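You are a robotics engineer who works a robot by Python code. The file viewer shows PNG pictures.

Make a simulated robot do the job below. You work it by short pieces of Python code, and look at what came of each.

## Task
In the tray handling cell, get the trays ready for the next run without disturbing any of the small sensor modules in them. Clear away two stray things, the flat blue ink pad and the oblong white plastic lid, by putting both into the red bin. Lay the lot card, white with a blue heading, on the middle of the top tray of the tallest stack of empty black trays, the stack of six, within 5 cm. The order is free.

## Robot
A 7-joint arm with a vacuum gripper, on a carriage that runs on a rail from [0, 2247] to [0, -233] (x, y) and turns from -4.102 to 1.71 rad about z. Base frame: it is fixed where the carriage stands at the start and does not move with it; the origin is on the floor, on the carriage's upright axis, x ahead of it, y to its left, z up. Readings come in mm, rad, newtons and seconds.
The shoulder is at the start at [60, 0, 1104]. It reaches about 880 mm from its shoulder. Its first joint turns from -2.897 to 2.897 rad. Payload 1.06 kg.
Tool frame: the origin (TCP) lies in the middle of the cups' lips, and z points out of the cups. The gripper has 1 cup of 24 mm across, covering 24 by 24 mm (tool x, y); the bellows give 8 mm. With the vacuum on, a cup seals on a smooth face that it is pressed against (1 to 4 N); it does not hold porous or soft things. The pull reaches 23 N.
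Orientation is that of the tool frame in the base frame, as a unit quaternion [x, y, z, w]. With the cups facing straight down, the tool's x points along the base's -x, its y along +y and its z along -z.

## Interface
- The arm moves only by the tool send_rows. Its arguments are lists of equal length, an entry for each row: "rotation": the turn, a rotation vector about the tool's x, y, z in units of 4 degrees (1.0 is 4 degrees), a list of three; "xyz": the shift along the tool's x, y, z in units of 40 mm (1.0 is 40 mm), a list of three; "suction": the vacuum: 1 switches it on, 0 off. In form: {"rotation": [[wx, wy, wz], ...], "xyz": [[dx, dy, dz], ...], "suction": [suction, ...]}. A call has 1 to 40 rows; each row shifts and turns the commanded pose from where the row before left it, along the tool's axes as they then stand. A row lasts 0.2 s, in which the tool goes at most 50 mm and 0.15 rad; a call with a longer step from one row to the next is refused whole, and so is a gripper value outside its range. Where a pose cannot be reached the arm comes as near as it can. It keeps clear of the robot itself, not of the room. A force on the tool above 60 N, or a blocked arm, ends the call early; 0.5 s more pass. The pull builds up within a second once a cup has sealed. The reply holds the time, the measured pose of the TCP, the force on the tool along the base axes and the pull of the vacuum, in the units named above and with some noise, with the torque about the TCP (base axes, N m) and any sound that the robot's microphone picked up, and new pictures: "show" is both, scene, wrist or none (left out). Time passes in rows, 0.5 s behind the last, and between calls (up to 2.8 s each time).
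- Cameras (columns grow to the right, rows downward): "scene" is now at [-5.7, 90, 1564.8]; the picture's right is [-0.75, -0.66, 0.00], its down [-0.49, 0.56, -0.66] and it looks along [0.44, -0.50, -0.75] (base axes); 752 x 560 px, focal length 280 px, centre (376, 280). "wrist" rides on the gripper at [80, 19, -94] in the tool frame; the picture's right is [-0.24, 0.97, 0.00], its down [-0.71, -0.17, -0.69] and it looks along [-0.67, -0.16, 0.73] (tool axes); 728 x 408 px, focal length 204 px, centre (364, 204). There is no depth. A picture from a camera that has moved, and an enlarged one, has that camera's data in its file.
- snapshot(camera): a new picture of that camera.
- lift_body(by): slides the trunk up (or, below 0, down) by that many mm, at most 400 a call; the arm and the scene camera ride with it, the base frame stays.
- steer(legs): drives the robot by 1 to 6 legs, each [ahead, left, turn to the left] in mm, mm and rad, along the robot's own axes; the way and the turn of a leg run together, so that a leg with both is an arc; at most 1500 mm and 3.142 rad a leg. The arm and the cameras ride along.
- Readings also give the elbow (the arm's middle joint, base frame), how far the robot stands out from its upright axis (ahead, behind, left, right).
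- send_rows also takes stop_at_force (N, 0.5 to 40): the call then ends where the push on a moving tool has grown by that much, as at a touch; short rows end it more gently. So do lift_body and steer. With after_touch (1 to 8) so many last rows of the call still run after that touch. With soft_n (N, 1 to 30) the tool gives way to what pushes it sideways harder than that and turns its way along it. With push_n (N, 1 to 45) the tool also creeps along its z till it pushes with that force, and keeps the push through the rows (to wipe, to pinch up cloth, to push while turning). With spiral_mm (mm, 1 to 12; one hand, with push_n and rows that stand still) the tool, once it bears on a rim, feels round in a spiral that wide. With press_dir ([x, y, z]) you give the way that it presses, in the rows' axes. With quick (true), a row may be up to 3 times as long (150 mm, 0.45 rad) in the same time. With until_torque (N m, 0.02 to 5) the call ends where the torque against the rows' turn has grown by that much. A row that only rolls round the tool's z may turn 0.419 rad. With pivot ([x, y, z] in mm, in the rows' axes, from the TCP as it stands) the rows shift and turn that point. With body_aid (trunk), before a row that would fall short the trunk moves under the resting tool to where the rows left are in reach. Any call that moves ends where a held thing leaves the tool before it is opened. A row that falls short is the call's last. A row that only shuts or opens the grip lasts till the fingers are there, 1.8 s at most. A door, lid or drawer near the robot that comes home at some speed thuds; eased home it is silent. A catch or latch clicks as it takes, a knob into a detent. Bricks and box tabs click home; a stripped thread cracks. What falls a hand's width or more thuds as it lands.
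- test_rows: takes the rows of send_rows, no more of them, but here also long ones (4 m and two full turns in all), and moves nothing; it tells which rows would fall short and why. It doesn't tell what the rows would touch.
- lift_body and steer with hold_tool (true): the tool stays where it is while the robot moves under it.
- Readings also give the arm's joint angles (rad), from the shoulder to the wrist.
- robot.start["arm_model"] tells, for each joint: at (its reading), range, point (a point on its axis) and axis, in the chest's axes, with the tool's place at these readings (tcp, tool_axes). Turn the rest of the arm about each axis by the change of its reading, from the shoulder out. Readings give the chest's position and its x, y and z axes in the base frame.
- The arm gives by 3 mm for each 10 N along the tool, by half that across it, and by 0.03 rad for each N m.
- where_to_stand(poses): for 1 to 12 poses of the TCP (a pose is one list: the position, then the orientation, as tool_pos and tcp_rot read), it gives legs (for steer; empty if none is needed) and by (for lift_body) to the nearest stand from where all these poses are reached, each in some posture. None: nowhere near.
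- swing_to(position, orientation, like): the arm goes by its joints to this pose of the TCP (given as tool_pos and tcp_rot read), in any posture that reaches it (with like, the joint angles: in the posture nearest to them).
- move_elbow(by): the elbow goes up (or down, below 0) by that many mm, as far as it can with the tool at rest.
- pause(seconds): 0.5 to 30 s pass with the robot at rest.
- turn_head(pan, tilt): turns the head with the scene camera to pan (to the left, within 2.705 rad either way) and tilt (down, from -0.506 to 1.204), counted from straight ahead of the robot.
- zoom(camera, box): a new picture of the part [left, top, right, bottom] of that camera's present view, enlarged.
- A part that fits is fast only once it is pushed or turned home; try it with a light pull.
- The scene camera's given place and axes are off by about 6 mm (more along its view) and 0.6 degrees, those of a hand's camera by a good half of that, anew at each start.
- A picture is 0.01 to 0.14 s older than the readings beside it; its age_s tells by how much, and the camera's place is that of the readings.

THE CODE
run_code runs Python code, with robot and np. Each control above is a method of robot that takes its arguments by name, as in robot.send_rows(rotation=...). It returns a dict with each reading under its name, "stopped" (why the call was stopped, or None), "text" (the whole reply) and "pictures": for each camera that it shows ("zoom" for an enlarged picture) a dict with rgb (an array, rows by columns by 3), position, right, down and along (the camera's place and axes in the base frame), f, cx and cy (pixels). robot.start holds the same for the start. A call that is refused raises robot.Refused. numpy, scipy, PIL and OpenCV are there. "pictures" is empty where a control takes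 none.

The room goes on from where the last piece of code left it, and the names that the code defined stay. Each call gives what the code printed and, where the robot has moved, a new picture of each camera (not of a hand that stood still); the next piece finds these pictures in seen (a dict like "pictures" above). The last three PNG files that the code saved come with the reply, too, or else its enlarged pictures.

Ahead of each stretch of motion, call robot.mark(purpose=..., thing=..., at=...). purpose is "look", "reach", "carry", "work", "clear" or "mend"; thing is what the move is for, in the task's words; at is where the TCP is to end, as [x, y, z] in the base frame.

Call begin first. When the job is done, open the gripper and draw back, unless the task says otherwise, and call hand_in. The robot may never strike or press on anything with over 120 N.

Request:
begin()

```text
The code runs in /workdir/runs/start0.
time_s: 0.0
tool_pos: [126.6, -288.6, 1290.2]
tcp_rot: [0.0, 1.0, -0.001, -0.001]
force: [-0.5, 0.2, 0.0]
torque: [-0.02, -0.04, 0.04]
pull: 0.0
joint angles: [1.136, -0.262, -0.157, 1.78, -0.04, 1.62, -1.292]
elbow: [32.5, 43.9, 1430.6]
trunk travel left (down, up): [-511.0, 79.0]
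robot x, y, heading: [-2.2, -1.4, 0.001]
stands out: [218.0, 223.0, 2457.0, 443.0]
chest position: [-0.1, 0.8, 1103.1]
chest axes: [[1.0, 0.0, 0.0], [0.0, 1.0, 0.0], [0.0, 0.0, 1.0]]
head pan, tilt: [-0.85, 0.846]
at 0 s; pictures: scene, wrist
```

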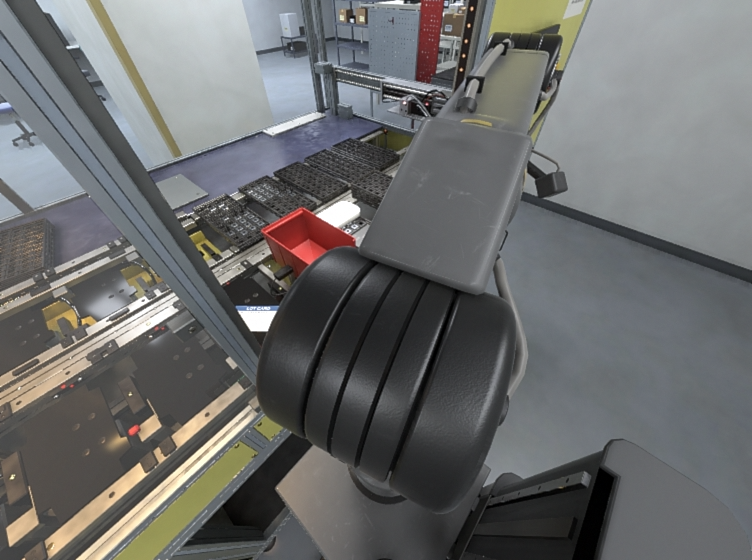

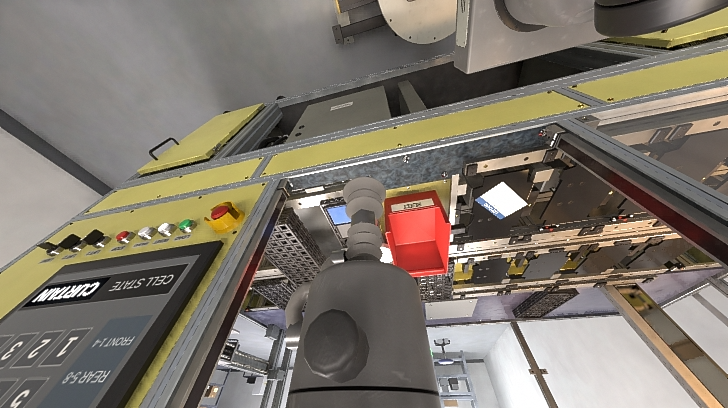

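```python
s=robot.start
for k,v in s.items():
    if k not in('pictures',): print(k,v)
for k,v in s['pictures'].items():
    print(k,{a:b for a,b in v.items() if a!='rgb'})
print([m for m in dir(robot) if not m.startswith('_')])
z1=robot.zoom(camera='scene',box=[170,110,430,304])
z2=robot.zoom(camera='wrist',box=[240,160,560,340])
```

```text
stopped None
text time_s: 0.0
tool_pos: [126.6, -288.6, 1290.2]
tcp_rot: [0.0, 1.0, -0.001, -0.001]
force: [-0.5, 0.2, 0.0]
torque: [-0.02, -0.04, 0.04]
pull: 0.0
joint angles: [1.136, -0.262, -0.157, 1.78, -0.04, 1.62, -1.292]
elbow: [32.5, 43.9, 1430.6]
trunk travel left (down, up): [-511.0, 79.0]
robot x, y, heading: [-2.2, -1.4, 0.001]
stands out: [218.0, 223.0, 2457.0, 443.0]
chest position: [-0.1, 0.8, 1103.1]
chest axes: [[1.0, 0.0, 0.0], [0.0, 1.0, 0.0], [0.0, 0.0, 1.0]]
head pan, tilt: [-0.85, 0.846]
time_s 0.0
tool_pos [126.6, -288.6, 1290.2]
tcp_rot [0.0, 1.0, -0.001, -0.001]
force [-0.5, 0.2, 0.0]
torque [-0.02, -0.04, 0.04]
pull 0.0
joint angles [1.136, -0.262, -0.157, 1.78, -0.04, 1.62, -1.292]
elbow [32.5, 43.9, 1430.6]
trunk travel left (down, up) [-511.0, 79.0]
robot x, y, heading [-2.2, -1.4, 0.001]
stands out [218.0, 223.0, 2457.0, 443.0]
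chest position [-0.1, 0.8, 1103.1]
chest axes [[1.0, 0.0, 0.0], [0.0, 1.0, 0.0], [0.0, 0.0, 1.0]]
head pan, tilt [-0.85, 0.846]
arm_model {'at': [1.13656, -0.26162, -0.15743, 1.78111, -0.04067, 1.61897, -1.29067], 'range': [[-2.86234, 2.86234], [-1.46608, 2.05949], [-2.56563, 2.56563], [0.03491, 2.56563], [-2.86234, 2.86234], [-2.00713, 2.00713], [-3.00197, 3.00197]], 'point': [[60.0, 0.0, -163.7], [60.0, 0.0, 0.0], [49.2, 23.3, 96.0], [33.5, 43.3, 329.5], [62.3, -62.2, 371.8], [127.6, -289.1, 383.2], [127.6, -289.1, 313.2]], 'axis': [[0.0, 0.0, -1.0], [0.9072, 0.4207, 0.0], [-0.1088, 0.2346, 0.966], [0.9597, 0.2781, 0.0405], [0.2761, -0.9599, 0.0482], [0.961, 0.2764, 0.0], [0.0, 0.0, -1.0]], 'slides': [False, False, False, False, False, False, False], 'tcp': [127.6, -289.1, 185.2], 'tool_axes': [[-1.0, 0.0, 0.0], [0.0, 1.0, 0.0], [0.0, 0.0, -1.0]]}
scene {'position': array([  -5.7,   90. , 1564.8]), 'right': array([-0.7517, -0.6595,  0.    ]), 'down': array([-0.494 ,  0.5632, -0.6624]), 'along': array([ 0.4368, -0.498 , -0.7491]), 'f': 280.4, 'cx': 376.0, 'cy': 280.0, 'age_s': 0.027}
wrist {'position': array([  48.6, -269.6, 1384.6]), 'right': array([0.2356, 0.9718, 0.0018]), 'down': array([ 0.7079, -0.1729,  0.6848]), 'along': array([ 0.6659, -0.16  , -0.7287]), 'f': 203.5, 'cx': 364.0, 'cy': 204.0, 'age_s': 0.027}
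['Refused', 'start']
at 0 s; pictures: 002_zoom.png, 003_zoom.png
```

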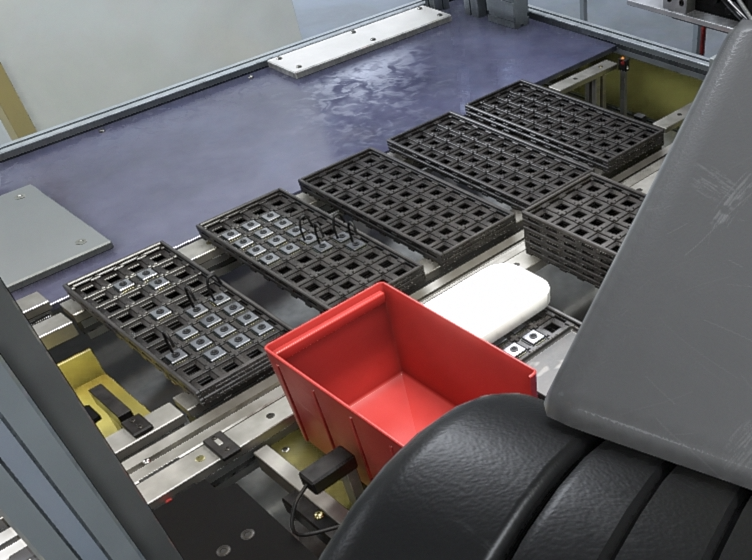

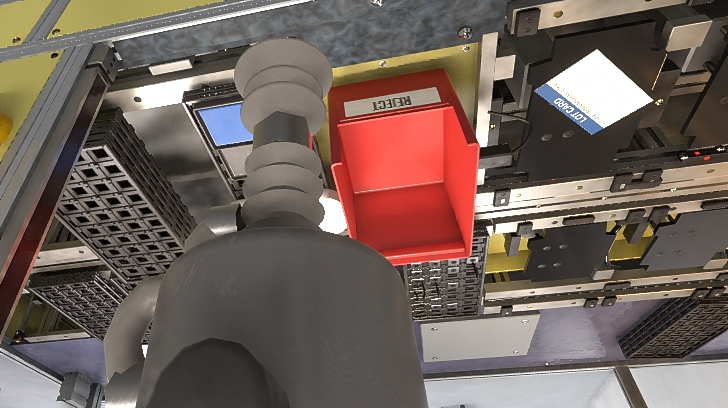

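```python
from PIL import Image, ImageDraw
import cv2
from scipy.spatial.transform import Rotation as R
np.set_printoptions(precision=3,suppress=True)
def ray(p,u,v):
    d=np.array(p['along'])+np.array(p['right'])*(u-p['cx'])/p['f']+np.array(p['down'])*(v-p['cy'])/p['f']
    return np.array(p['position'],float),d/np.linalg.norm(d)
def onz(p,u,v,z):
    o,d=ray(p,u,v); return o+d*(z-o[2])/d[2]
def proj(p,X):
    d=np.array(X,float)-p['position']; w=d@p['along']
    return np.array([p['cx']+p['f']*(d@p['right'])/w,p['cy']+p['f']*(d@p['down'])/w])
def tri(*obs):
    A=np.zeros((3,3));b=np.zeros(3);rs=[]
    for p,u,v in obs:
        o,d=ray(p,u,v);M=np.eye(3)-np.outer(d,d);A+=M;b+=M@o;rs.append((o,M))
    X=np.linalg.solve(A,b)
    return X,[round(float(np.linalg.norm(M@(X-o))),1) for o,M in rs]
def Z(cam,box):
    return robot.zoom(camera=cam,box=box)['pictures']['zoom']
def save(p,name,rot=False):
    im=Image.fromarray(p['rgb'])
    if rot: im=im.rotate(180)
    im.save(name)
S0=s['pictures']['scene'];W0=s['pictures']['wrist']
Z1=z1['pictures']['zoom'];Z2=z2['pictures']['zoom']
print({a:b for a,b in Z1.items() if a!='rgb'})
print('bin far left', tri((Z1,266,347),(Z2,471,256)))
print('bin far right', tri((Z1,384,283),(Z2,365,265)))
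print('bin near right', tri((Z1,535,371),(Z2,333,165)))
Z3=Z('scene',[210,270,310,345])
Z4=Z('wrist',[460,170,560,226])
Z5=Z('wrist',[250,185,390,300])
```

```text
{'position': array([  -5.7,   90. , 1564.8]), 'right': array([-0.752, -0.659,  0.   ]), 'down': array([-0.494,  0.563, -0.662]), 'along': array([ 0.437, -0.498, -0.749]), 'f': 809.5, 'cx': 595.4, 'cy': 490.7, 'age_s': 0.027}
bin far left (array([ 628.499, -163.035, 1090.468]), [6.9, 6.9])
bin far right (array([ 617.807, -296.454, 1094.381]), [4.2, 4.2])
bin near right (array([ 414.91 , -304.468, 1087.112]), [4.4, 4.4])
at 0 s; pictures: 004_zoom.png, 005_zoom.png, 006_zoom.png
```

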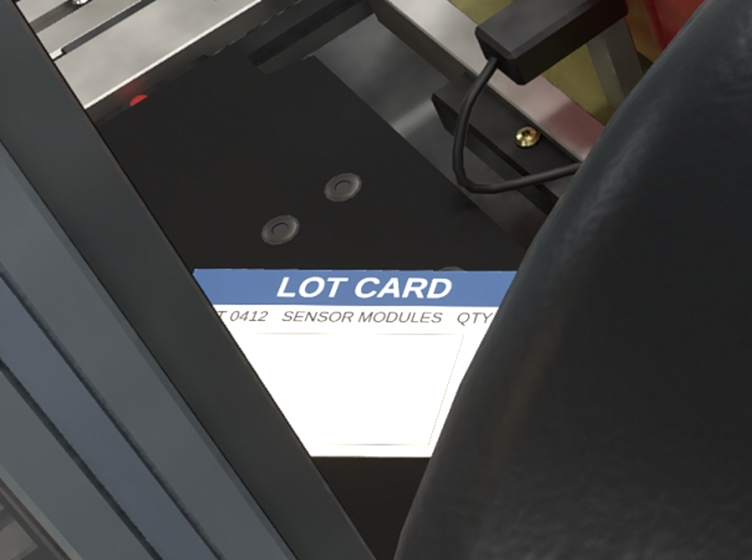

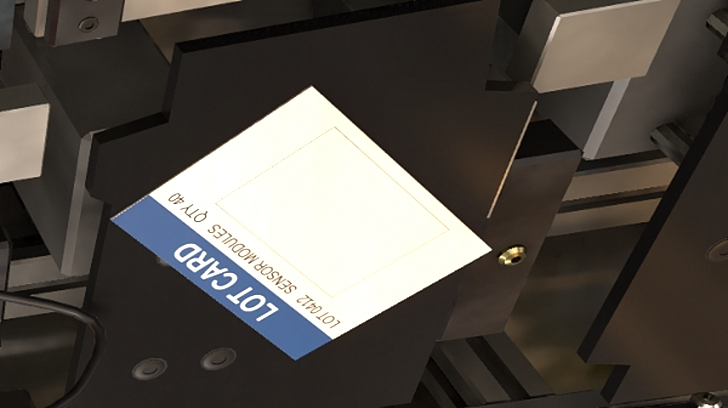

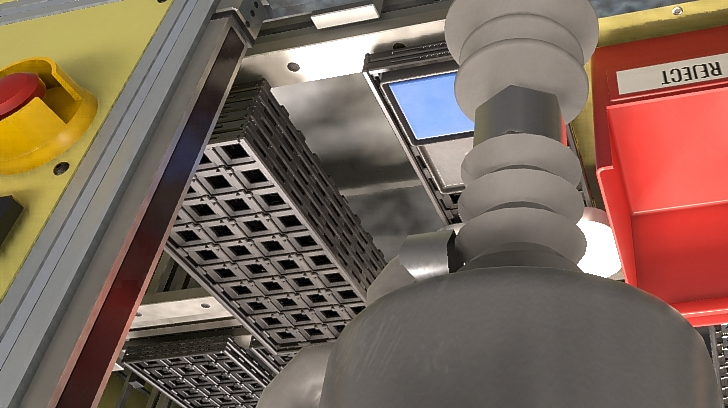

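```python
print('card TL',tri((Z3,194,268),(Z4,297,360)))
print('screw1',tri((Z3,343,187),(Z4,149,369)))
print('screw2',tri((Z3,280,229),(Z4,217,358)))
print('box TR',tri((Z3,463,335),(Z4,215,205)))
print('box BR',tri((Z3,429,445),(Z4,335,127)))
for z in (950,960,970):
    c=[onz(Z4,*q,z) for q in [(297,360),(110,219),(312,86),(492,250)]]
    print(z,np.array(c),np.mean(c,0),[np.linalg.norm(c[i]-c[i-1]) for i in range(4)])
Z6=Z('scene',[0,0,376,280]);Z7=Z('scene',[300,0,676,280]);Z8=Z('scene',[60,220,400,473])
```

```text
card TL (array([543.568,   5.787, 995.013]), [7.2, 7.2])
screw1 (array([537.886, -47.728, 993.153]), [7.2, 7.2])
screw2 (array([538.175, -22.901, 992.799]), [7.0, 7.0])
box TR (array([452.695, -38.028, 993.68 ]), [6.8, 6.8])
box BR (array([424.439,  -5.78 , 994.561]), [6.6, 6.6])
950 [[613.362  39.257 950.   ]
 [506.563 -50.291 950.   ]
 [454.585  13.158 950.   ]
 [561.11  101.962 950.   ]] [533.905  26.022 950.   ] [np.float64(81.6224093253959), np.float64(139.3732123894721), np.float64(82.0215242354043), np.float64(138.68523914761556)]
960 [[600.367  32.151 960.   ]
 [496.026 -55.337 960.   ]
 [445.244   6.652 960.   ]
 [549.317  93.413 960.   ]] [522.738  19.22  960.   ] [np.float64(79.74430510714015), np.float64(136.16628159357987), np.float64(80.13423651714834), np.float64(135.49413838489994)]
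970 [[587.372  25.044 970.   ]
 [485.488 -60.383 970.   ]
 [435.902   0.146 970.   ]
 [537.524  84.863 970.   ]] [511.572  12.417 970.   ] [np.float64(77.86620088888436), np.float64(132.95935079768768), np.float64(78.24694879889239), np.float64(132.3030376221845)]
at 0 s; pictures: 007_zoom.png, 008_zoom.png, 009_zoom.png
```

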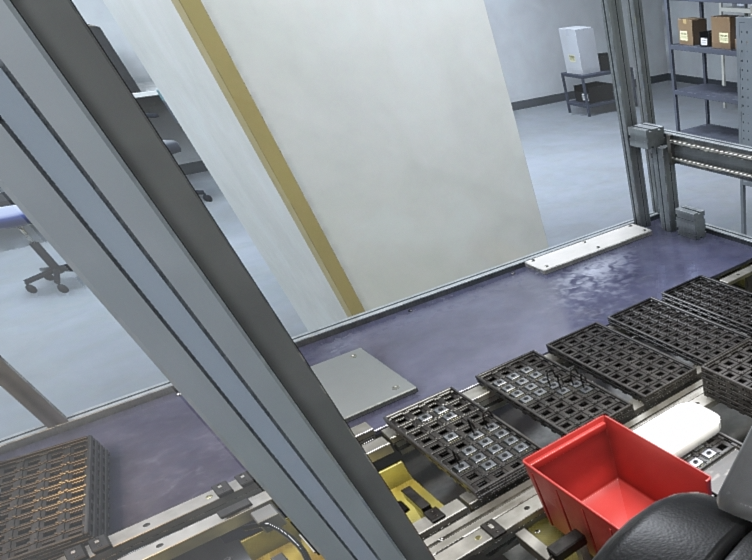

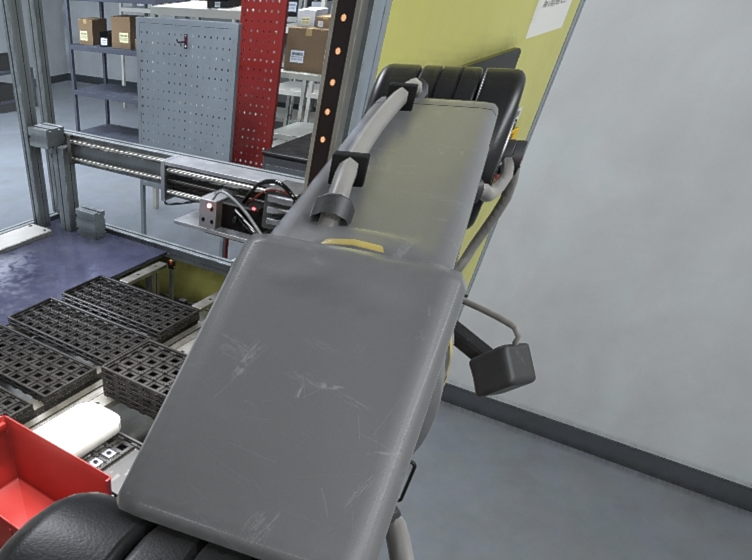

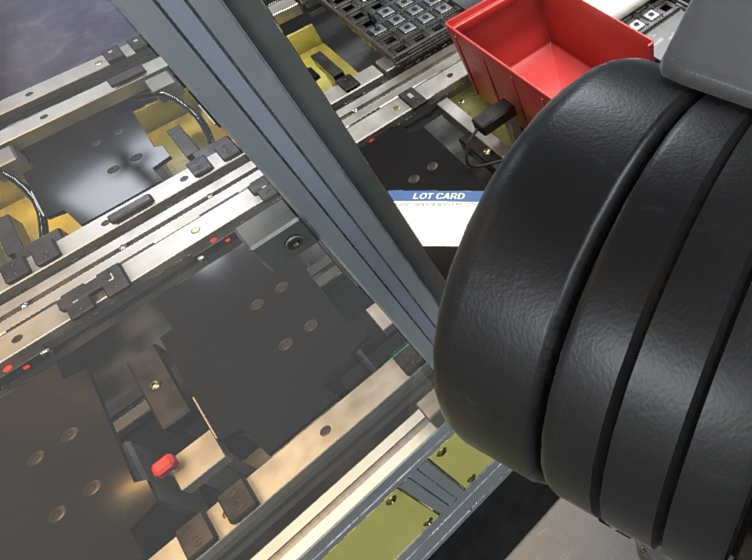

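```python
Z9=Z('wrist',[500,90,728,260]);Z10=Z('wrist',[150,160,400,408]);Z11=Z('scene',[420,0,600,134])
```

```text
at 0 s; pictures: 010_zoom.png, 011_zoom.png, 012_zoom.png
```

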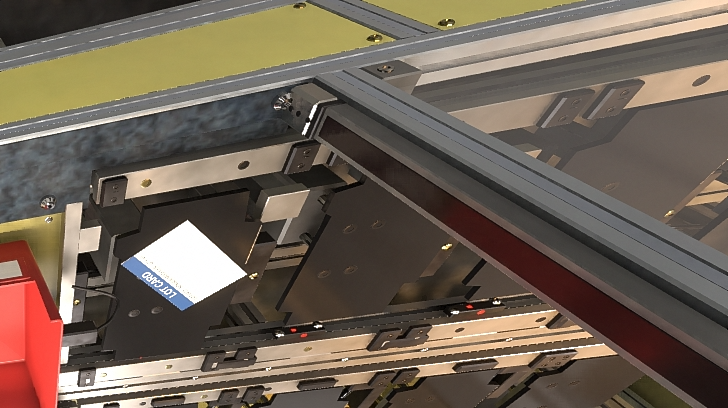

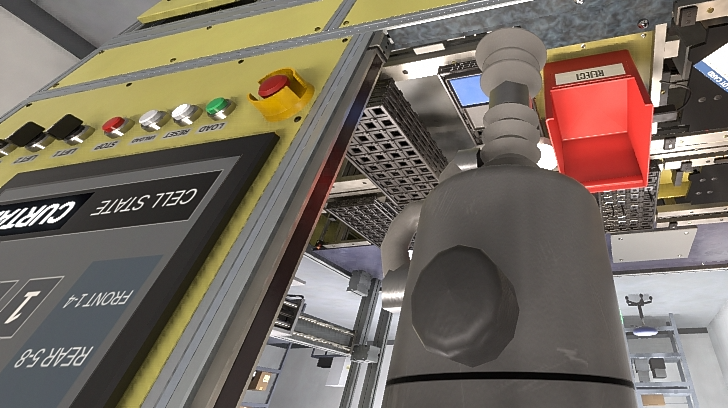

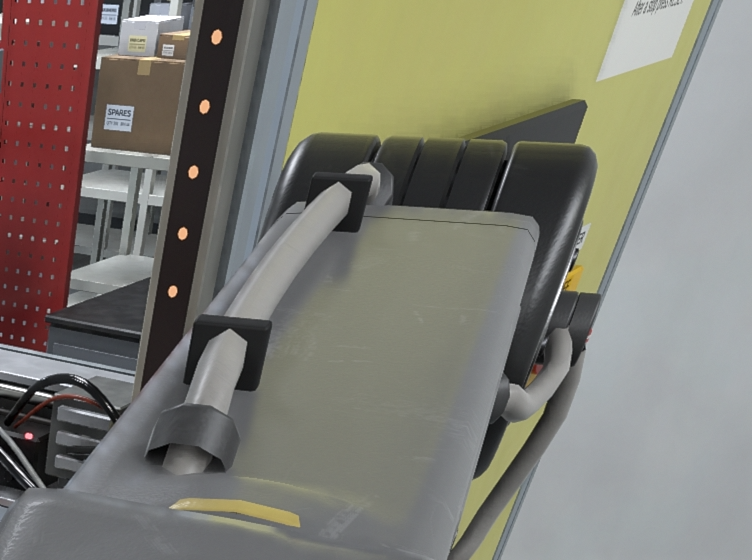

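```python
def az(p,u,v):
    o,d=ray(p,u,v); return o[:2],d[:2]/np.linalg.norm(d[:2])
def inter(a,b):
    t=np.linalg.solve(np.array([a[1],-b[1]]).T,b[0]-a[0]); return a[0]+a[1]*t[0]
def onx(p,u,v,x):
    o,d=ray(p,u,v); return o+d*(x-o[0])/d[0]
def ony(p,u,v,y):
    o,d=ray(p,u,v); return o+d*(y-o[1])/d[1]
print('right strip centre',inter(az(Z11,193,172),az(Z10,312,207)))
print('right strip far edge',inter(az(Z11,168,172),az(Z10,322,210)))
# left post
for q in [(560,300),(570,270),(600,250),(640,232),(320,77),(355,68)]:
    print(q,[onx(Z9,*q,x) for x in (270,300,330)])
for q in [(45,0),(150,175),(0,70),(150,265)]:
    print(q,[onx(S0,*q,x) for x in (270,300,330)])
print('front sill')
for q in [(0,135),(300,75),(0,143),(300,85)]:
    print(q,[onx(Z9,*q,x) for x in (270,300,330)])
print('clip', tri((Z8,326,430),(Z9,701,81)))
print('rail hole', tri((Z8,294,241),(Z9,385,68)))
print('holes', tri((Z8,282,288),(Z9,324,274)),tri((Z8,284,344),(Z9,376,225)))
```

```text
right strip centre [ 319.83  -538.994]
right strip far edge [ 330.523 -535.67 ]
(560, 300) [array([ 270.  ,   -7.95, 1238.53]), array([ 300.   ,   27.504, 1218.737]), array([ 330.   ,   62.958, 1198.944])]
(570, 270) [array([ 270.   ,    8.821, 1223.668]), array([ 300.   ,   46.548, 1201.861]), array([ 330.   ,   84.274, 1180.054])]
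(600, 250) [array([ 270.   ,   27.808, 1215.074]), array([ 300.   ,   68.107, 1192.103]), array([ 330.   ,  108.406, 1169.132])]
(640, 232) [array([ 270.   ,   49.188, 1208.263]), array([ 300.   ,   92.384, 1184.369]), array([ 330.   ,  135.58 , 1160.475])]
(320, 77) [array([ 270.   ,   35.991, 1018.04 ]), array([300.   ,  77.399, 968.371]), array([330.   , 118.807, 918.702])]
(355, 68) [array([ 270.   ,   60.52 , 1015.812]), array([300.   , 105.251, 965.841]), array([330.   , 149.983, 915.869])]
(45, 0) [array([ 270.   ,   47.239, 1551.505]), array([ 300.   ,   42.586, 1550.058]), array([ 330.   ,   37.933, 1548.611])]
(150, 175) [array([ 270.   ,   50.172, 1452.275]), array([ 300.   ,   45.838, 1440.031]), array([ 330.   ,   41.504, 1427.787])]
(0, 70) [array([ 270.   ,   84.615, 1526.363]), array([ 300.   ,   84.029, 1522.18 ]), array([ 330.   ,   83.443, 1517.998])]
(150, 265) [array([ 270.   ,   90.883, 1380.758]), array([ 300.   ,   90.979, 1360.732]), array([ 330.   ,   91.075, 1340.705])]
front sill
(0, 135) [array([ 270.   , -195.683, 1003.051]), array([ 300.   , -185.667,  951.351]), array([ 330.   , -175.652,  899.651])]
(300, 75) [array([ 270.   ,   27.865, 1009.212]), array([300.   ,  68.172, 958.346]), array([330.   , 108.478, 907.481])]
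(0, 143) [array([ 270.   , -198.397, 1015.68 ]), array([ 300.   , -188.748,  965.691]), array([ 330.   , -179.1  ,  915.702])]
(300, 85) [array([ 270.   ,   19.479, 1023.275]), array([300.   ,  58.65 , 974.315]), array([330.   ,  97.82 , 925.355])]
clip (array([ 265.678,  160.832, 1116.515]), [2.4, 2.4])
rail hole (array([ 320.246,   79.938, 1104.881]), [90.5, 90.5])
holes (array([514.99 , 142.069, 994.986]), [8.3, 8.3]) (array([455.967, 168.195, 992.876]), [7.1, 7.1])
at 0 s; pictures: none, as the robot has not moved
```

```python
Za=Z('scene',[335,160,405,212]);Zb=Z('scene',[0,205,100,280]);Zc=Z('wrist',[255,200,345,290])
```

```text
at 0 s; pictures: 013_zoom.png, 014_zoom.png, 015_zoom.png
```

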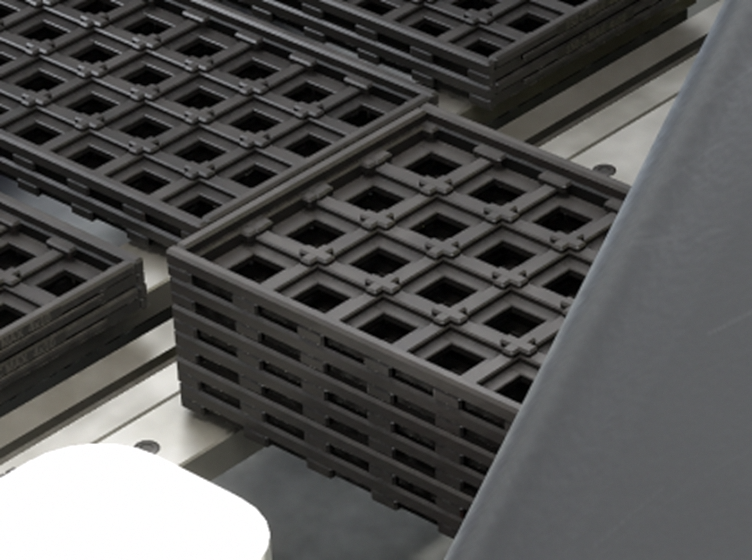

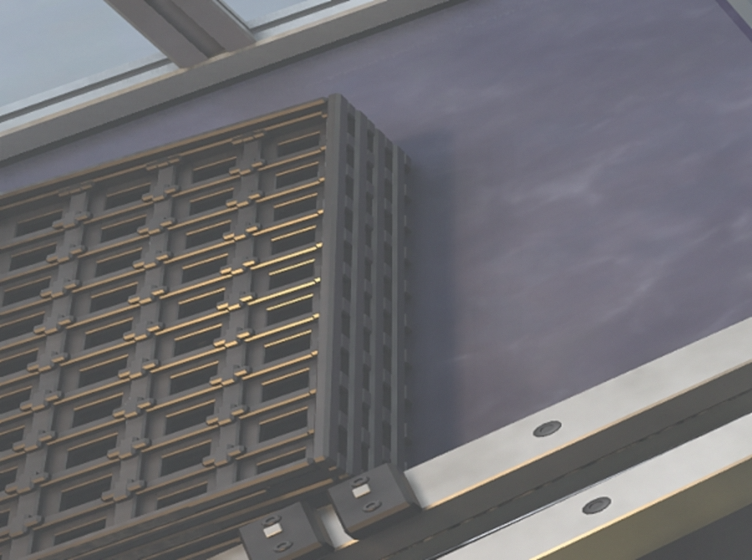

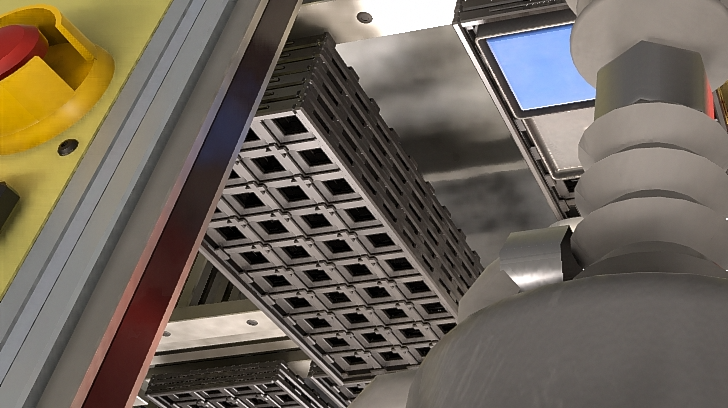

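```python
print('far right',tri((Za,425,103),(Zc,352,396)))
for z in (1040,1050,1060,1070):
    print(z,'scene far L',onz(Za,168,249,z),'far R',onz(Za,425,103,z),'| wrist near L',onz(Zc,302,108,z),'L edge',onz(Zc,456,312,z),'R edge',onz(Zc,203,250,z),onz(Zc,345,393,z))
for z in (990,1000,1010,1020):
    print(z,'bottom near L',onz(Zc,330,33,z),'scene far L bottom',onz(Za,183,408,z))
for z in (1010,1020,1030,1040):
    print(z,'pad',onz(Zc,478,38,z),onz(Zc,515,118,z),onz(Zc,595,105,z),'lid',onz(Z1,490,300,z))
```

```text
far right (array([ 634.174, -633.303, 1079.463]), [6.3, 6.3])
1040 scene far L [ 675.684 -548.468 1040.   ] far R [ 677.291 -680.29  1040.   ] | wrist near L [ 383.999 -554.431 1040.   ] L edge [ 615.685 -555.391 1040.   ] R edge [ 499.022 -689.099 1040.   ] [ 716.832 -694.276 1040.   ]
1050 scene far L [ 662.701 -536.302 1050.   ] far R [ 664.277 -665.612 1050.   ] | wrist near L [ 374.266 -546.166 1050.   ] L edge [ 599.229 -547.097 1050.   ] R edge [ 485.951 -676.926 1050.   ] [ 697.441 -681.952 1050.   ]
1060 scene far L [ 649.717 -524.136 1060.   ] far R [ 651.263 -650.935 1060.   ] | wrist near L [ 364.533 -537.9   1060.   ] L edge [ 582.772 -538.804 1060.   ] R edge [ 472.881 -664.752 1060.   ] [ 678.049 -669.628 1060.   ]
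1070 scene far L [ 636.733 -511.97  1070.   ] far R [ 638.248 -636.257 1070.   ] | wrist near L [ 354.8   -529.634 1070.   ] L edge [ 566.316 -530.511 1070.   ] R edge [ 459.81  -652.579 1070.   ] [ 658.658 -657.305 1070.   ]
990 bottom near L [ 375.24  -546.581  990.   ] scene far L bottom [ 662.739 -537.887  990.   ]
1000 bottom near L [ 366.963 -539.562 1000.   ] scene far L bottom [ 651.11  -526.964 1000.   ]
1010 bottom near L [ 358.685 -532.542 1010.   ] scene far L bottom [ 639.481 -516.04  1010.   ]
1020 bottom near L [ 350.407 -525.523 1020.   ] scene far L bottom [ 627.852 -505.117 1020.   ]
1010 pad [ 382.254 -452.748 1010.   ] [ 453.068 -455.658 1010.   ] [ 453.183 -404.109 1010.   ] lid [ 603.355 -419.666 1010.   ]
1020 pad [ 373.347 -447.859 1020.   ] [ 442.27  -450.691 1020.   ] [ 442.382 -400.518 1020.   ] lid [ 592.377 -410.48  1020.   ]
1030 pad [ 364.44 -442.97 1030.  ] [ 431.473 -445.725 1030.   ] [ 431.582 -396.927 1030.   ] lid [ 581.399 -401.293 1030.   ]
1040 pad [ 355.533 -438.081 1040.   ] [ 420.676 -440.758 1040.   ] [ 420.782 -393.337 1040.   ] lid [ 570.421 -392.107 1040.   ]
at 0 s; pictures: none, as the robot has not moved
```

```python
robot.mark(purpose='reach',thing='flat blue ink pad',at=[127,-439,1290])
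r=robot.steer(legs=[[0,-150,0]])
print(r['text'])
S1=robot.snapshot(camera='scene')['pictures']['scene'];W1=robot.snapshot(camera='wrist')['pictures']['wrist']
```

```text
time_s: 1.6
tool_pos: [128.2, -437.9, 1289.6]
tcp_rot: [-0.001, 1.0, -0.001, -0.001]
force: [-0.1, -0.2, -0.5]
torque: [0.02, 0.02, 0.03]
pull: 0.1
joint angles: [1.136, -0.262, -0.157, 1.78, -0.04, 1.62, -1.292]
elbow: [32.1, -106.0, 1433.4]
trunk travel left (down, up): [-511.0, 79.0]
robot x, y, heading: [-0.7, -143.3, 0.006]
stands out: [219.0, 223.0, 2607.0, 337.0]
chest position: [-0.8, -149.7, 1104.8]
chest axes: [[1.0, 0.0019, 0.0], [-0.0019, 1.0, 0.0004], [0.0, -0.0004, 1.0]]
head pan, tilt: [-0.85, 0.846]
at 2 s; pictures: scene, wrist
```

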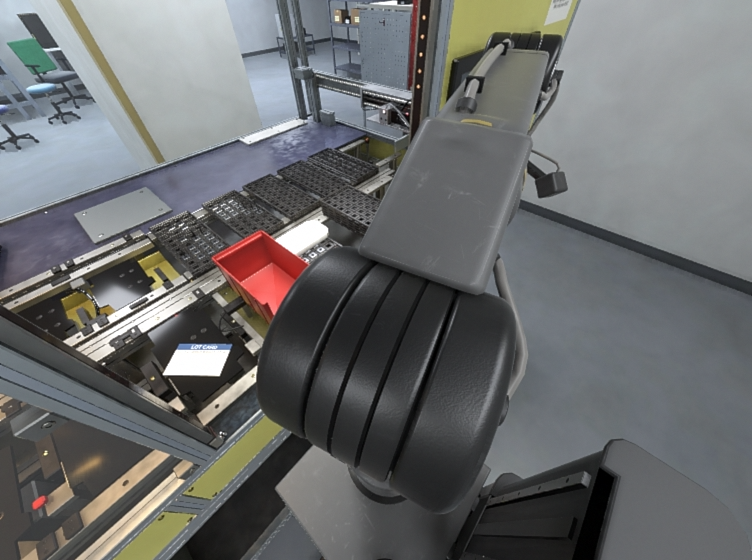

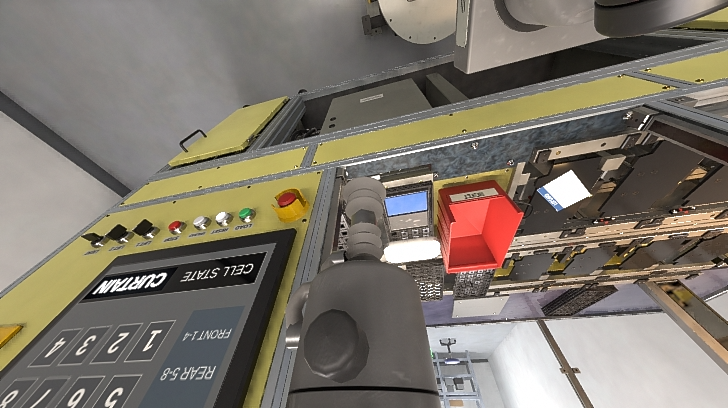

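```python
print({a:b for a,b in W1.items() if a!='rgb'});print({a:b for a,b in S1.items() if a!='rgb'})
Zd=Z('wrist',[335,180,495,270]);Ze=Z('wrist',[410,160,630,283]);Zf=Z('scene',[240,195,360,285])
```

```text
{'position': array([  47.7, -419.2, 1383.8]), 'right': array([0.233, 0.973, 0.001]), 'down': array([ 0.708, -0.17 ,  0.685]), 'along': array([ 0.666, -0.158, -0.729]), 'f': 203.5, 'cx': 364.0, 'cy': 204.0, 'age_s': 0.025}
{'position': array([  -5.9,  -59.6, 1564.9]), 'right': array([-0.75 , -0.661, -0.   ]), 'down': array([-0.495,  0.562, -0.662]), 'along': array([ 0.438, -0.497, -0.749]), 'f': 280.4, 'cx': 376.0, 'cy': 280.0, 'age_s': 0.025}
at 2 s; pictures: 020_zoom.png, 021_zoom.png, 022_zoom.png
```

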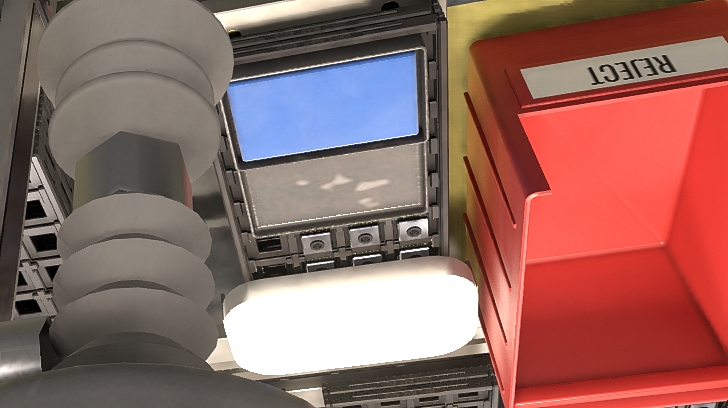

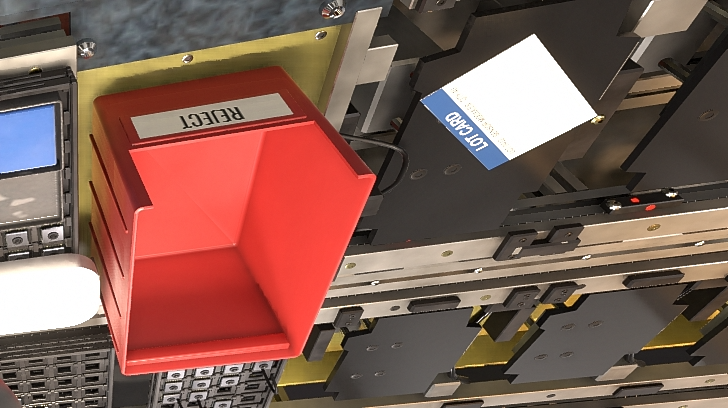

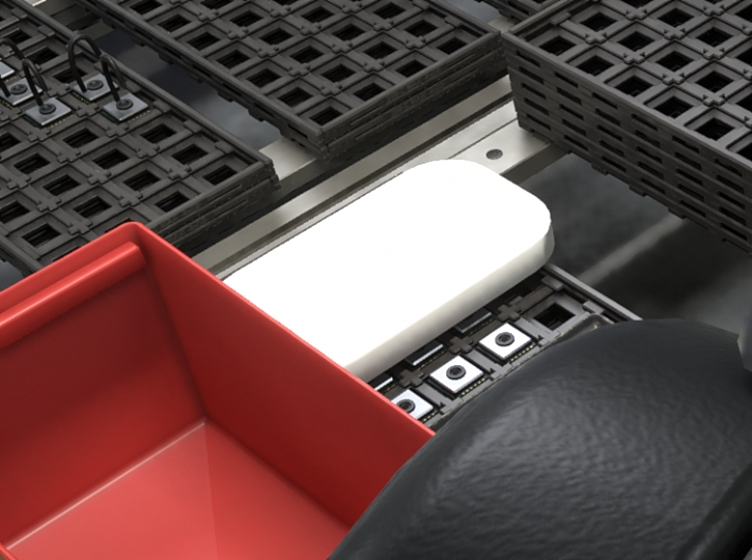

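```python
Zg=Z('wrist',[365,185,455,236]);Zh=Z('wrist',[365,222,455,273]);Zi=Z('scene',[145,320,255,402])
```

```text
at 2 s; pictures: 023_zoom.png, 024_zoom.png, 025_zoom.png
```

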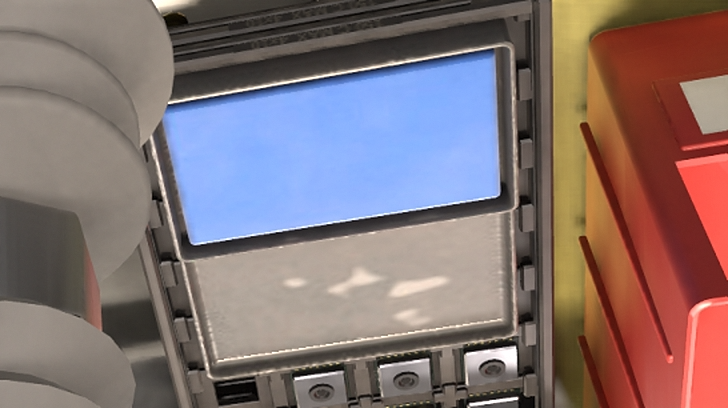

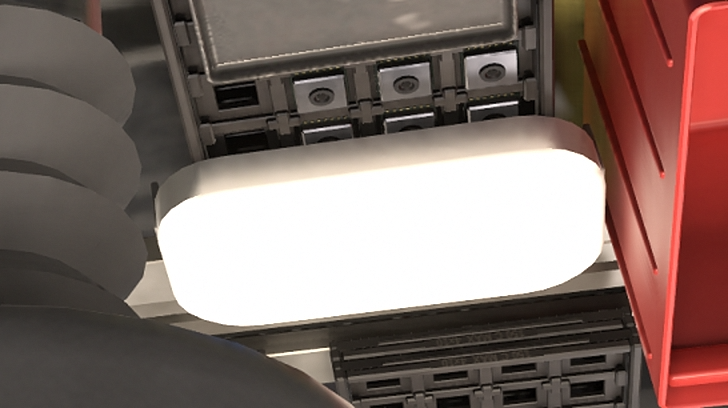

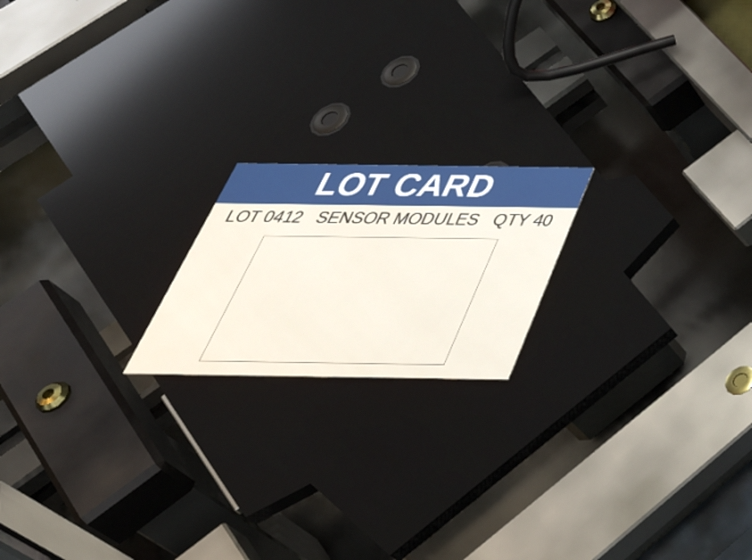

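```python
from scipy.optimize import least_squares
def iswrist(p): return p['rgb'].shape[0]==408
obs={
'cardTL':[(Z3,194,268),(Z4,297,360),(Zi,238,163),(Ze,488,170)],
'cardTR':[(Z4,110,219),(Zi,594,167),(Ze,420,100)],
'cardBR':[(Z4,312,86),(Zi,509,379),(Ze,534,34)],
'cardBL':[(Z4,492,250),(Zi,123,373),(Ze,597,115)],
's1':[(Z3,343,187),(Z4,149,369),(Zi,400,71),(Ze,420,173)],
's2':[(Z3,280,229),(Z4,217,358),(Zi,330,119),(Ze,450,172)],
'boxTR':[(Z3,463,335),(Z4,215,205),(Zi,498,239)],
'boxBR':[(Z3,429,445),(Z4,335,127),(Zi,444,364)],
'binFL':[(Z1,266,347),(Z2,471,256),(Ze,300,356)],
'binFR':[(Z1,384,283),(Ze,122,374),(Zf,135,222)],
'binNR':[(Z1,535,371),(Z2,333,165),(Ze,136,209)],
'binNL':[(Z2,479,145),(Ze,375,176)],
'binlipR':[(Z2,337,124),(Ze,129,151)],
'binlipL':[(Z2,453,106),(Ze,314,121)],
'binfloorFL':[(Z2,443,182),(Ze,237,245)],
'binfloorFR':[(Z1,402,373),(Zf,204,421),(Z2,353,192)],
'm1':[(Z1,533,336),(Zf,505,339),(Zg,321,392)],
'm2':[(Z1,514,349),(Zf,456,372),(Zg,405,381)],
'm3':[(Zf,406,405),(Zg,492,368)],
'padFR':[(Zc,522,109),(Zg,191,245)],
'padNR':[(Zc,486,40),(Zg,162,106)],
'stackFL':[(Za,168,249),(Zf,503,35)],
}
def corr(p,c):
    q=dict(p);c=c[6:12] if iswrist(p) else c[:6]
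    M=np.array([p['right'],p['down'],p['along']]).T
    q['position']=p['position']+M@c[:3]
    M2=M@R.from_rotvec(c[3:]).as_matrix()
    q['right'],q['down'],q['along']=M2.T
    return q
def BA(obs,verbose=True):
    names=list(obs);X0=np.array([tri(*obs[n])[0] for n in names])
    sig=np.array([4,4,7,.007,.007,.007,2.3,2.3,4,.004,.004,.004])
    def res(x):
        c=x[:12];out=list(c/sig)
        for i,n in enumerate(names):
            X=x[12+3*i:15+3*i]
            for p,u,v in obs[n]:
                out+=list((proj(corr(p,c),X)-[u,v])/p['f']/0.0015)
        return np.array(out)
    sol=least_squares(res,np.r_[np.zeros(12),X0.ravel()],loss='soft_l1',x_scale=np.r_[sig,np.ones(X0.size)*3])
    c=sol.x[:12];P={n:sol.x[12+3*i:15+3*i] for i,n in enumerate(names)}
    if verbose:
        print(c[:3],np.degrees(c[3:6]),c[6:9],np.degrees(c[9:]))
        for n in names: print(n,P[n].round(1),[round(float(np.linalg.norm(proj(corr(p,c),P[n])-[u,v])/p['f']*1000),1) for p,u,v in obs[n]])
    return c,P
cal,P=BA(obs)
C=lambda p:corr(p,cal)
```

```text
[ -1.106  -1.472 -10.949] [ 0.096 -0.711  0.84 ] [-0.386 -0.651  1.563] [ 0.172 -0.096  0.178]
cardTL [571.   14.1 979.5] [0.5, 1.4, 0.6, 0.7]
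cardTR [472.8 -67.5 979.5] [0.5, 1.0, 1.4]
cardBR [423.8  -9.5 980.6] [0.6, 0.4, 0.9]
cardBL [521.5  71.9 980.8] [1.4, 0.1, 1.4]
s1 [562.3 -41.4 979.7] [0.7, 2.2, 0.9, 2.3]
s2 [565.5 -15.7 977.7] [1.1, 0.4, 0.5, 2.6]
boxTR [473.9 -31.6 979.6] [1.3, 1.2, 0.4]
boxBR [444.6   1.9 980.8] [1.4, 0.6, 0.3]
binFL [ 658.3 -163.  1079.9] [0.8, 0.1, 0.7]
binFR [ 661.6 -310.8 1075.9] [2.2, 0.7, 1.0]
binNR [ 432.4 -308.9 1075.1] [0.8, 0.7, 1.2]
binNL [ 430.3 -162.5 1079.6] [1.4, 1.3]
binlipR [ 426.6 -298.9 1024.2] [1.2, 1.1]
binlipL [ 429.4 -172.4 1023.1] [0.1, 0.1]
binfloorFL [ 647.8 -170.3  965.6] [0.6, 0.5]
binfloorFR [ 662.  -305.   951.4] [0.8, 1.2, 0.8]
m1 [ 545.1 -414.5  999. ] [0.2, 0.9, 0.6]
m2 [ 545.1 -383.5  999.5] [0.3, 0.7, 0.3]
m3 [ 543.5 -352.2 1001.2] [1.3, 0.8]
padFR [ 441.3 -448.2 1010.9] [0.5, 0.5]
padNR [ 378.  -447.2 1012.8] [1.1, 1.0]
stackFL [ 694.8 -553.8 1040.3] [0.1, 0.1]
at 2 s; pictures: none, as the robot has not moved
```

```python
print('right strip centre',inter(az(C(Z11),193,172),az(C(Z10),312,207)))
print('right strip far edge',inter(az(C(Z11),168,172),az(C(Z10),322,210)), inter(az(C(S1),412,60),az(C(Z10),322,210)))
print('left far edge',inter(az(C(S0),150,175),az(C(S1),60,333)),inter(az(C(S0),150,175),az(C(Z9),560,312)))
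print('pad blue',np.array([onz(C(Zg),*q,1011) for q in [(162,106),(495,49),(500,196),(191,245)]]))
print('pad rim',np.array([onz(C(Zg),*q,1011) for q in [(512,42),(517,207),(181,260)]]))
for z in (1005,1010): print('pad cover',np.array([onz(C(Zg),*q,z) for q in [(518,338),(212,380)]]))
for z in (1015,1020,1025):
    print(z,'lid wrist',np.array([onz(C(Zh),*q,z) for q in [(200,195),(545,148),(603,185),(603,240),(520,292),(240,326),(170,280),(158,235)]]).round())
    print(z,'lid scene',np.array([onz(C(Zf),*q,z) for q in [(230,277),(410,166),(480,166),(540,203),(535,243),(350,367)]]).round())
print('stack',np.array([onz(C(Zc),*q,1041) for q in [(302,108),(456,312),(203,250),(345,393)]]),onz(C(Za),168,249,1041),onz(C(Za),425,103,1041))
print('bin base',[onx(C(Ze),*q,428) for q in [(94,100),(280,66)]])
```

```text
right strip centre [ 320.849 -542.048]
right strip far edge [ 331.829 -538.933] [ 348.495 -554.778]
left far edge [329.888  47.278] [324.868  47.991]
pad blue [[ 378.842 -447.202 1011.   ]
 [ 380.06  -348.02  1011.   ]
 [ 442.622 -348.443 1011.   ]
 [ 441.524 -448.199 1011.   ]]
pad rim [[ 378.534 -343.079 1011.   ]
 [ 449.021 -343.264 1011.   ]
 [ 447.885 -452.562 1011.   ]]
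pad cover [[ 522.943 -343.232 1005.   ]
 [ 520.326 -452.363 1005.   ]]
pad cover [[ 516.651 -344.246 1010.   ]
 [ 514.068 -451.93  1010.   ]]
1015 lid wrist [[ 573. -466. 1015.]
 [ 575. -337. 1015.]
 [ 604. -316. 1015.]
 [ 642. -315. 1015.]
 [ 672. -348. 1015.]
 [ 671. -464. 1015.]
 [ 629. -487. 1015.]
 [ 596. -486. 1015.]]
1015 lid scene [[ 670. -347. 1015.]
 [ 672. -463. 1015.]
 [ 644. -487. 1015.]
 [ 596. -486. 1015.]
 [ 573. -463. 1015.]
 [ 572. -345. 1015.]]
1020 lid wrist [[ 566. -465. 1020.]
 [ 567. -338. 1020.]
 [ 596. -317. 1020.]
 [ 634. -317. 1020.]
 [ 664. -349. 1020.]
 [ 662. -463. 1020.]
 [ 621. -486. 1020.]
 [ 588. -485. 1020.]]
1020 lid scene [[ 664. -345. 1020.]
 [ 666. -460. 1020.]
 [ 638. -483. 1020.]
 [ 590. -482. 1020.]
 [ 568. -459. 1020.]
 [ 567. -343. 1020.]]
1025 lid wrist [[ 559. -465. 1025.]
 [ 560. -339. 1025.]
 [ 588. -319. 1025.]
 [ 625. -318. 1025.]
 [ 655. -350. 1025.]
 [ 654. -463. 1025.]
 [ 613. -485. 1025.]
 [ 581. -484. 1025.]]
1025 lid scene [[ 658. -342. 1025.]
 [ 660. -456. 1025.]
 [ 632. -479. 1025.]
 [ 585. -479. 1025.]
 [ 563. -456. 1025.]
 [ 562. -340. 1025.]]
stack [[ 378.781 -552.28  1041.   ]
 [ 606.807 -553.493 1041.   ]
 [ 491.366 -685.169 1041.   ]
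 [ 705.215 -690.286 1041.   ]] [ 693.968 -553.15  1041.   ] [ 693.279 -685.693 1041.   ]
bin base [array([ 428.   , -307.29 ,  961.744]), array([ 428.   , -167.769,  961.036])]
at 2 s; pictures: none, as the robot has not moved
```

```python
from scipy.interpolate import CubicSpline
from scipy.spatial.transform import Slerp
last=r
Rd=R.from_quat([0,1,0,0])
def ori(yaw): return R.from_euler('z',yaw,degrees=True)*Rd
def rounded(pts,rad):
    pts=[np.array(p,float) for p in pts];out=[pts[0]]
    for i in range(1,len(pts)-1):
        a,b,c=pts[i-1],pts[i],pts[i+1];rr=rad[i-1] if hasattr(rad,'__len__') else rad
        la,lc=np.linalg.norm(a-b),np.linalg.norm(c-b)
        ra=min(rr,la*(1 if i==1 else .5));rc=min(rr,lc*(1 if i==len(pts)-2 else .5))
        p0=b+(a-b)/la*ra;p2=b+(c-b)/lc*rc
        for t in np.linspace(0,1,25): out.append((1-t)**2*p0+2*t*(1-t)*b+t*t*p2)
    out.append(pts[-1]);return np.array(out)
def plan(pts,Rend=None,v=200,acc=400,rad=60,turn=(0,1),start=None,n=None):
    p0,R0=start if start else (np.array(last['tool_pos']),R.from_quat(last['tcp_rot']))
    if Rend is None: Rend=R0
    c=rounded([p0]+list(pts),rad);sv=np.r_[0,np.cumsum(np.linalg.norm(np.diff(c,axis=0),axis=1))];L=sv[-1]
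    v=min(v,np.sqrt(L*acc));ta=v/acc;T=L/v+ta
    n=n or max(1,int(np.ceil(T/0.2)));t=np.linspace(0,T,n+1)
    sq=np.where(t<ta,.5*acc*t*t,np.where(t>T-ta,L-.5*acc*(T-t)**2,.5*acc*ta*ta+v*(t-ta)))
    Pp=np.array([np.interp(sq,sv,c[:,k]) for k in range(3)]).T
    f=np.clip((t/T-turn[0])/(turn[1]-turn[0]),0,1);f=.5*f+.5*(3*f*f-2*f**3)
    Rs=Slerp([0,1],R.concatenate([R0,Rend]))(f)
    return Pp,Rs
def rows(Pp,Rs,suc):
    xyz=[];rot=[]
    for i in range(len(Pp)-1):
        xyz.append((Rs[i].inv().apply(Pp[i+1]-Pp[i])/40).tolist())
        rot.append((np.degrees((Rs[i].inv()*Rs[i+1]).as_rotvec())/4).tolist())
    return dict(rotation=rot,xyz=xyz,suction=[suc]*len(xyz))
def send(rw,**k):
    global last
    last=robot.send_rows(**rw,**k);print(last['stopped']);print(last['text']);return last
def snap():
    return robot.snapshot(camera='scene')['pictures']['scene'],robot.snapshot(camera='wrist')['pictures']['wrist']
Pp,Rs=plan([[472,-398,1150],[472,-398,1045]],ori(0),rad=100)
print(Pp.round())
rw=rows(Pp,Rs,0)
print(robot.test_rows(**rw)['text'])
```

```text
[[ 128. -438. 1290.]
 [ 135. -437. 1287.]
 [ 157. -435. 1278.]
 [ 192. -431. 1264.]
 [ 228. -426. 1249.]
 [ 265. -422. 1234.]
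 [ 302. -418. 1219.]
 [ 338. -414. 1204.]
 [ 375. -409. 1190.]
 [ 410. -405. 1172.]
 [ 440. -402. 1146.]
 [ 461. -399. 1113.]
 [ 470. -398. 1076.]
 [ 472. -398. 1053.]
 [ 472. -398. 1045.]]
every row is in reach
at 2 s; pictures: scene, wrist
```

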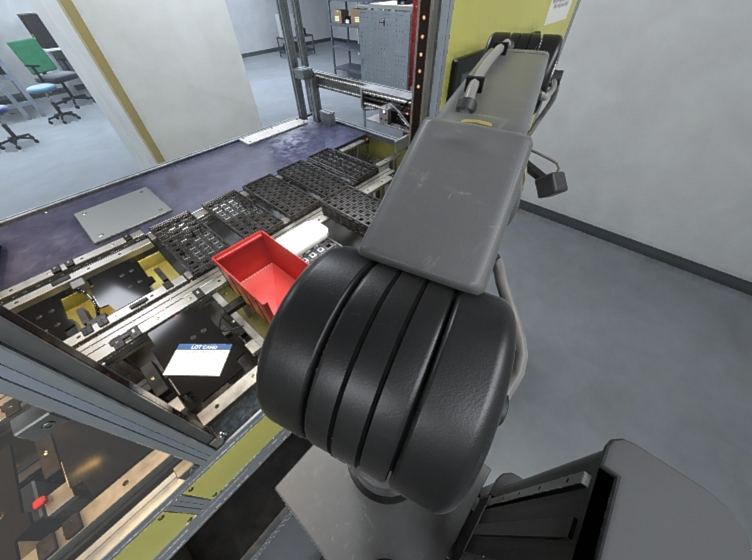

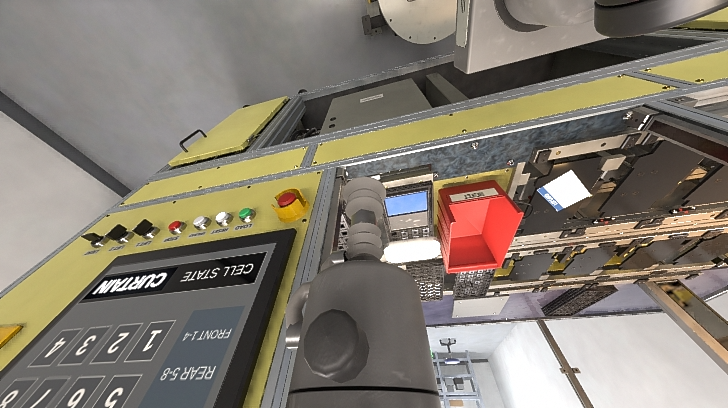

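```python
robot.mark(purpose='reach',thing='flat blue ink pad',at=[472,-398,1004])
send(rw)
S2,W2=snap()
Zj=Z('wrist',[230,60,500,211])
```

```text
None
time_s: 4.7
tool_pos: [473.2, -398.5, 1044.3]
tcp_rot: [-0.001, 1.0, -0.001, -0.001]
force: [-0.5, 0.5, -0.2]
torque: [-0.01, -0.01, -0.01]
pull: 0.0
joint angles: [0.738, 0.419, 0.244, 1.712, -0.115, 1.025, -0.456]
elbow: [189.5, -257.9, 1393.9]
joints allow a turn about the tool's z of: [4.363, -3.142]
trunk travel left (down, up): [-511.0, 79.0]
robot x, y, heading: [0.6, -151.2, 0.001]
stands out: [527.0, 223.0, 2607.0, 301.0]
chest position: [-0.7, -150.0, 1104.7]
chest axes: [[1.0, 0.0019, 0.0], [-0.0019, 1.0, 0.0], [0.0, 0.0, 1.0]]
head pan, tilt: [-0.85, 0.846]
at 5 s; pictures: scene, wrist, 031_zoom.png
```

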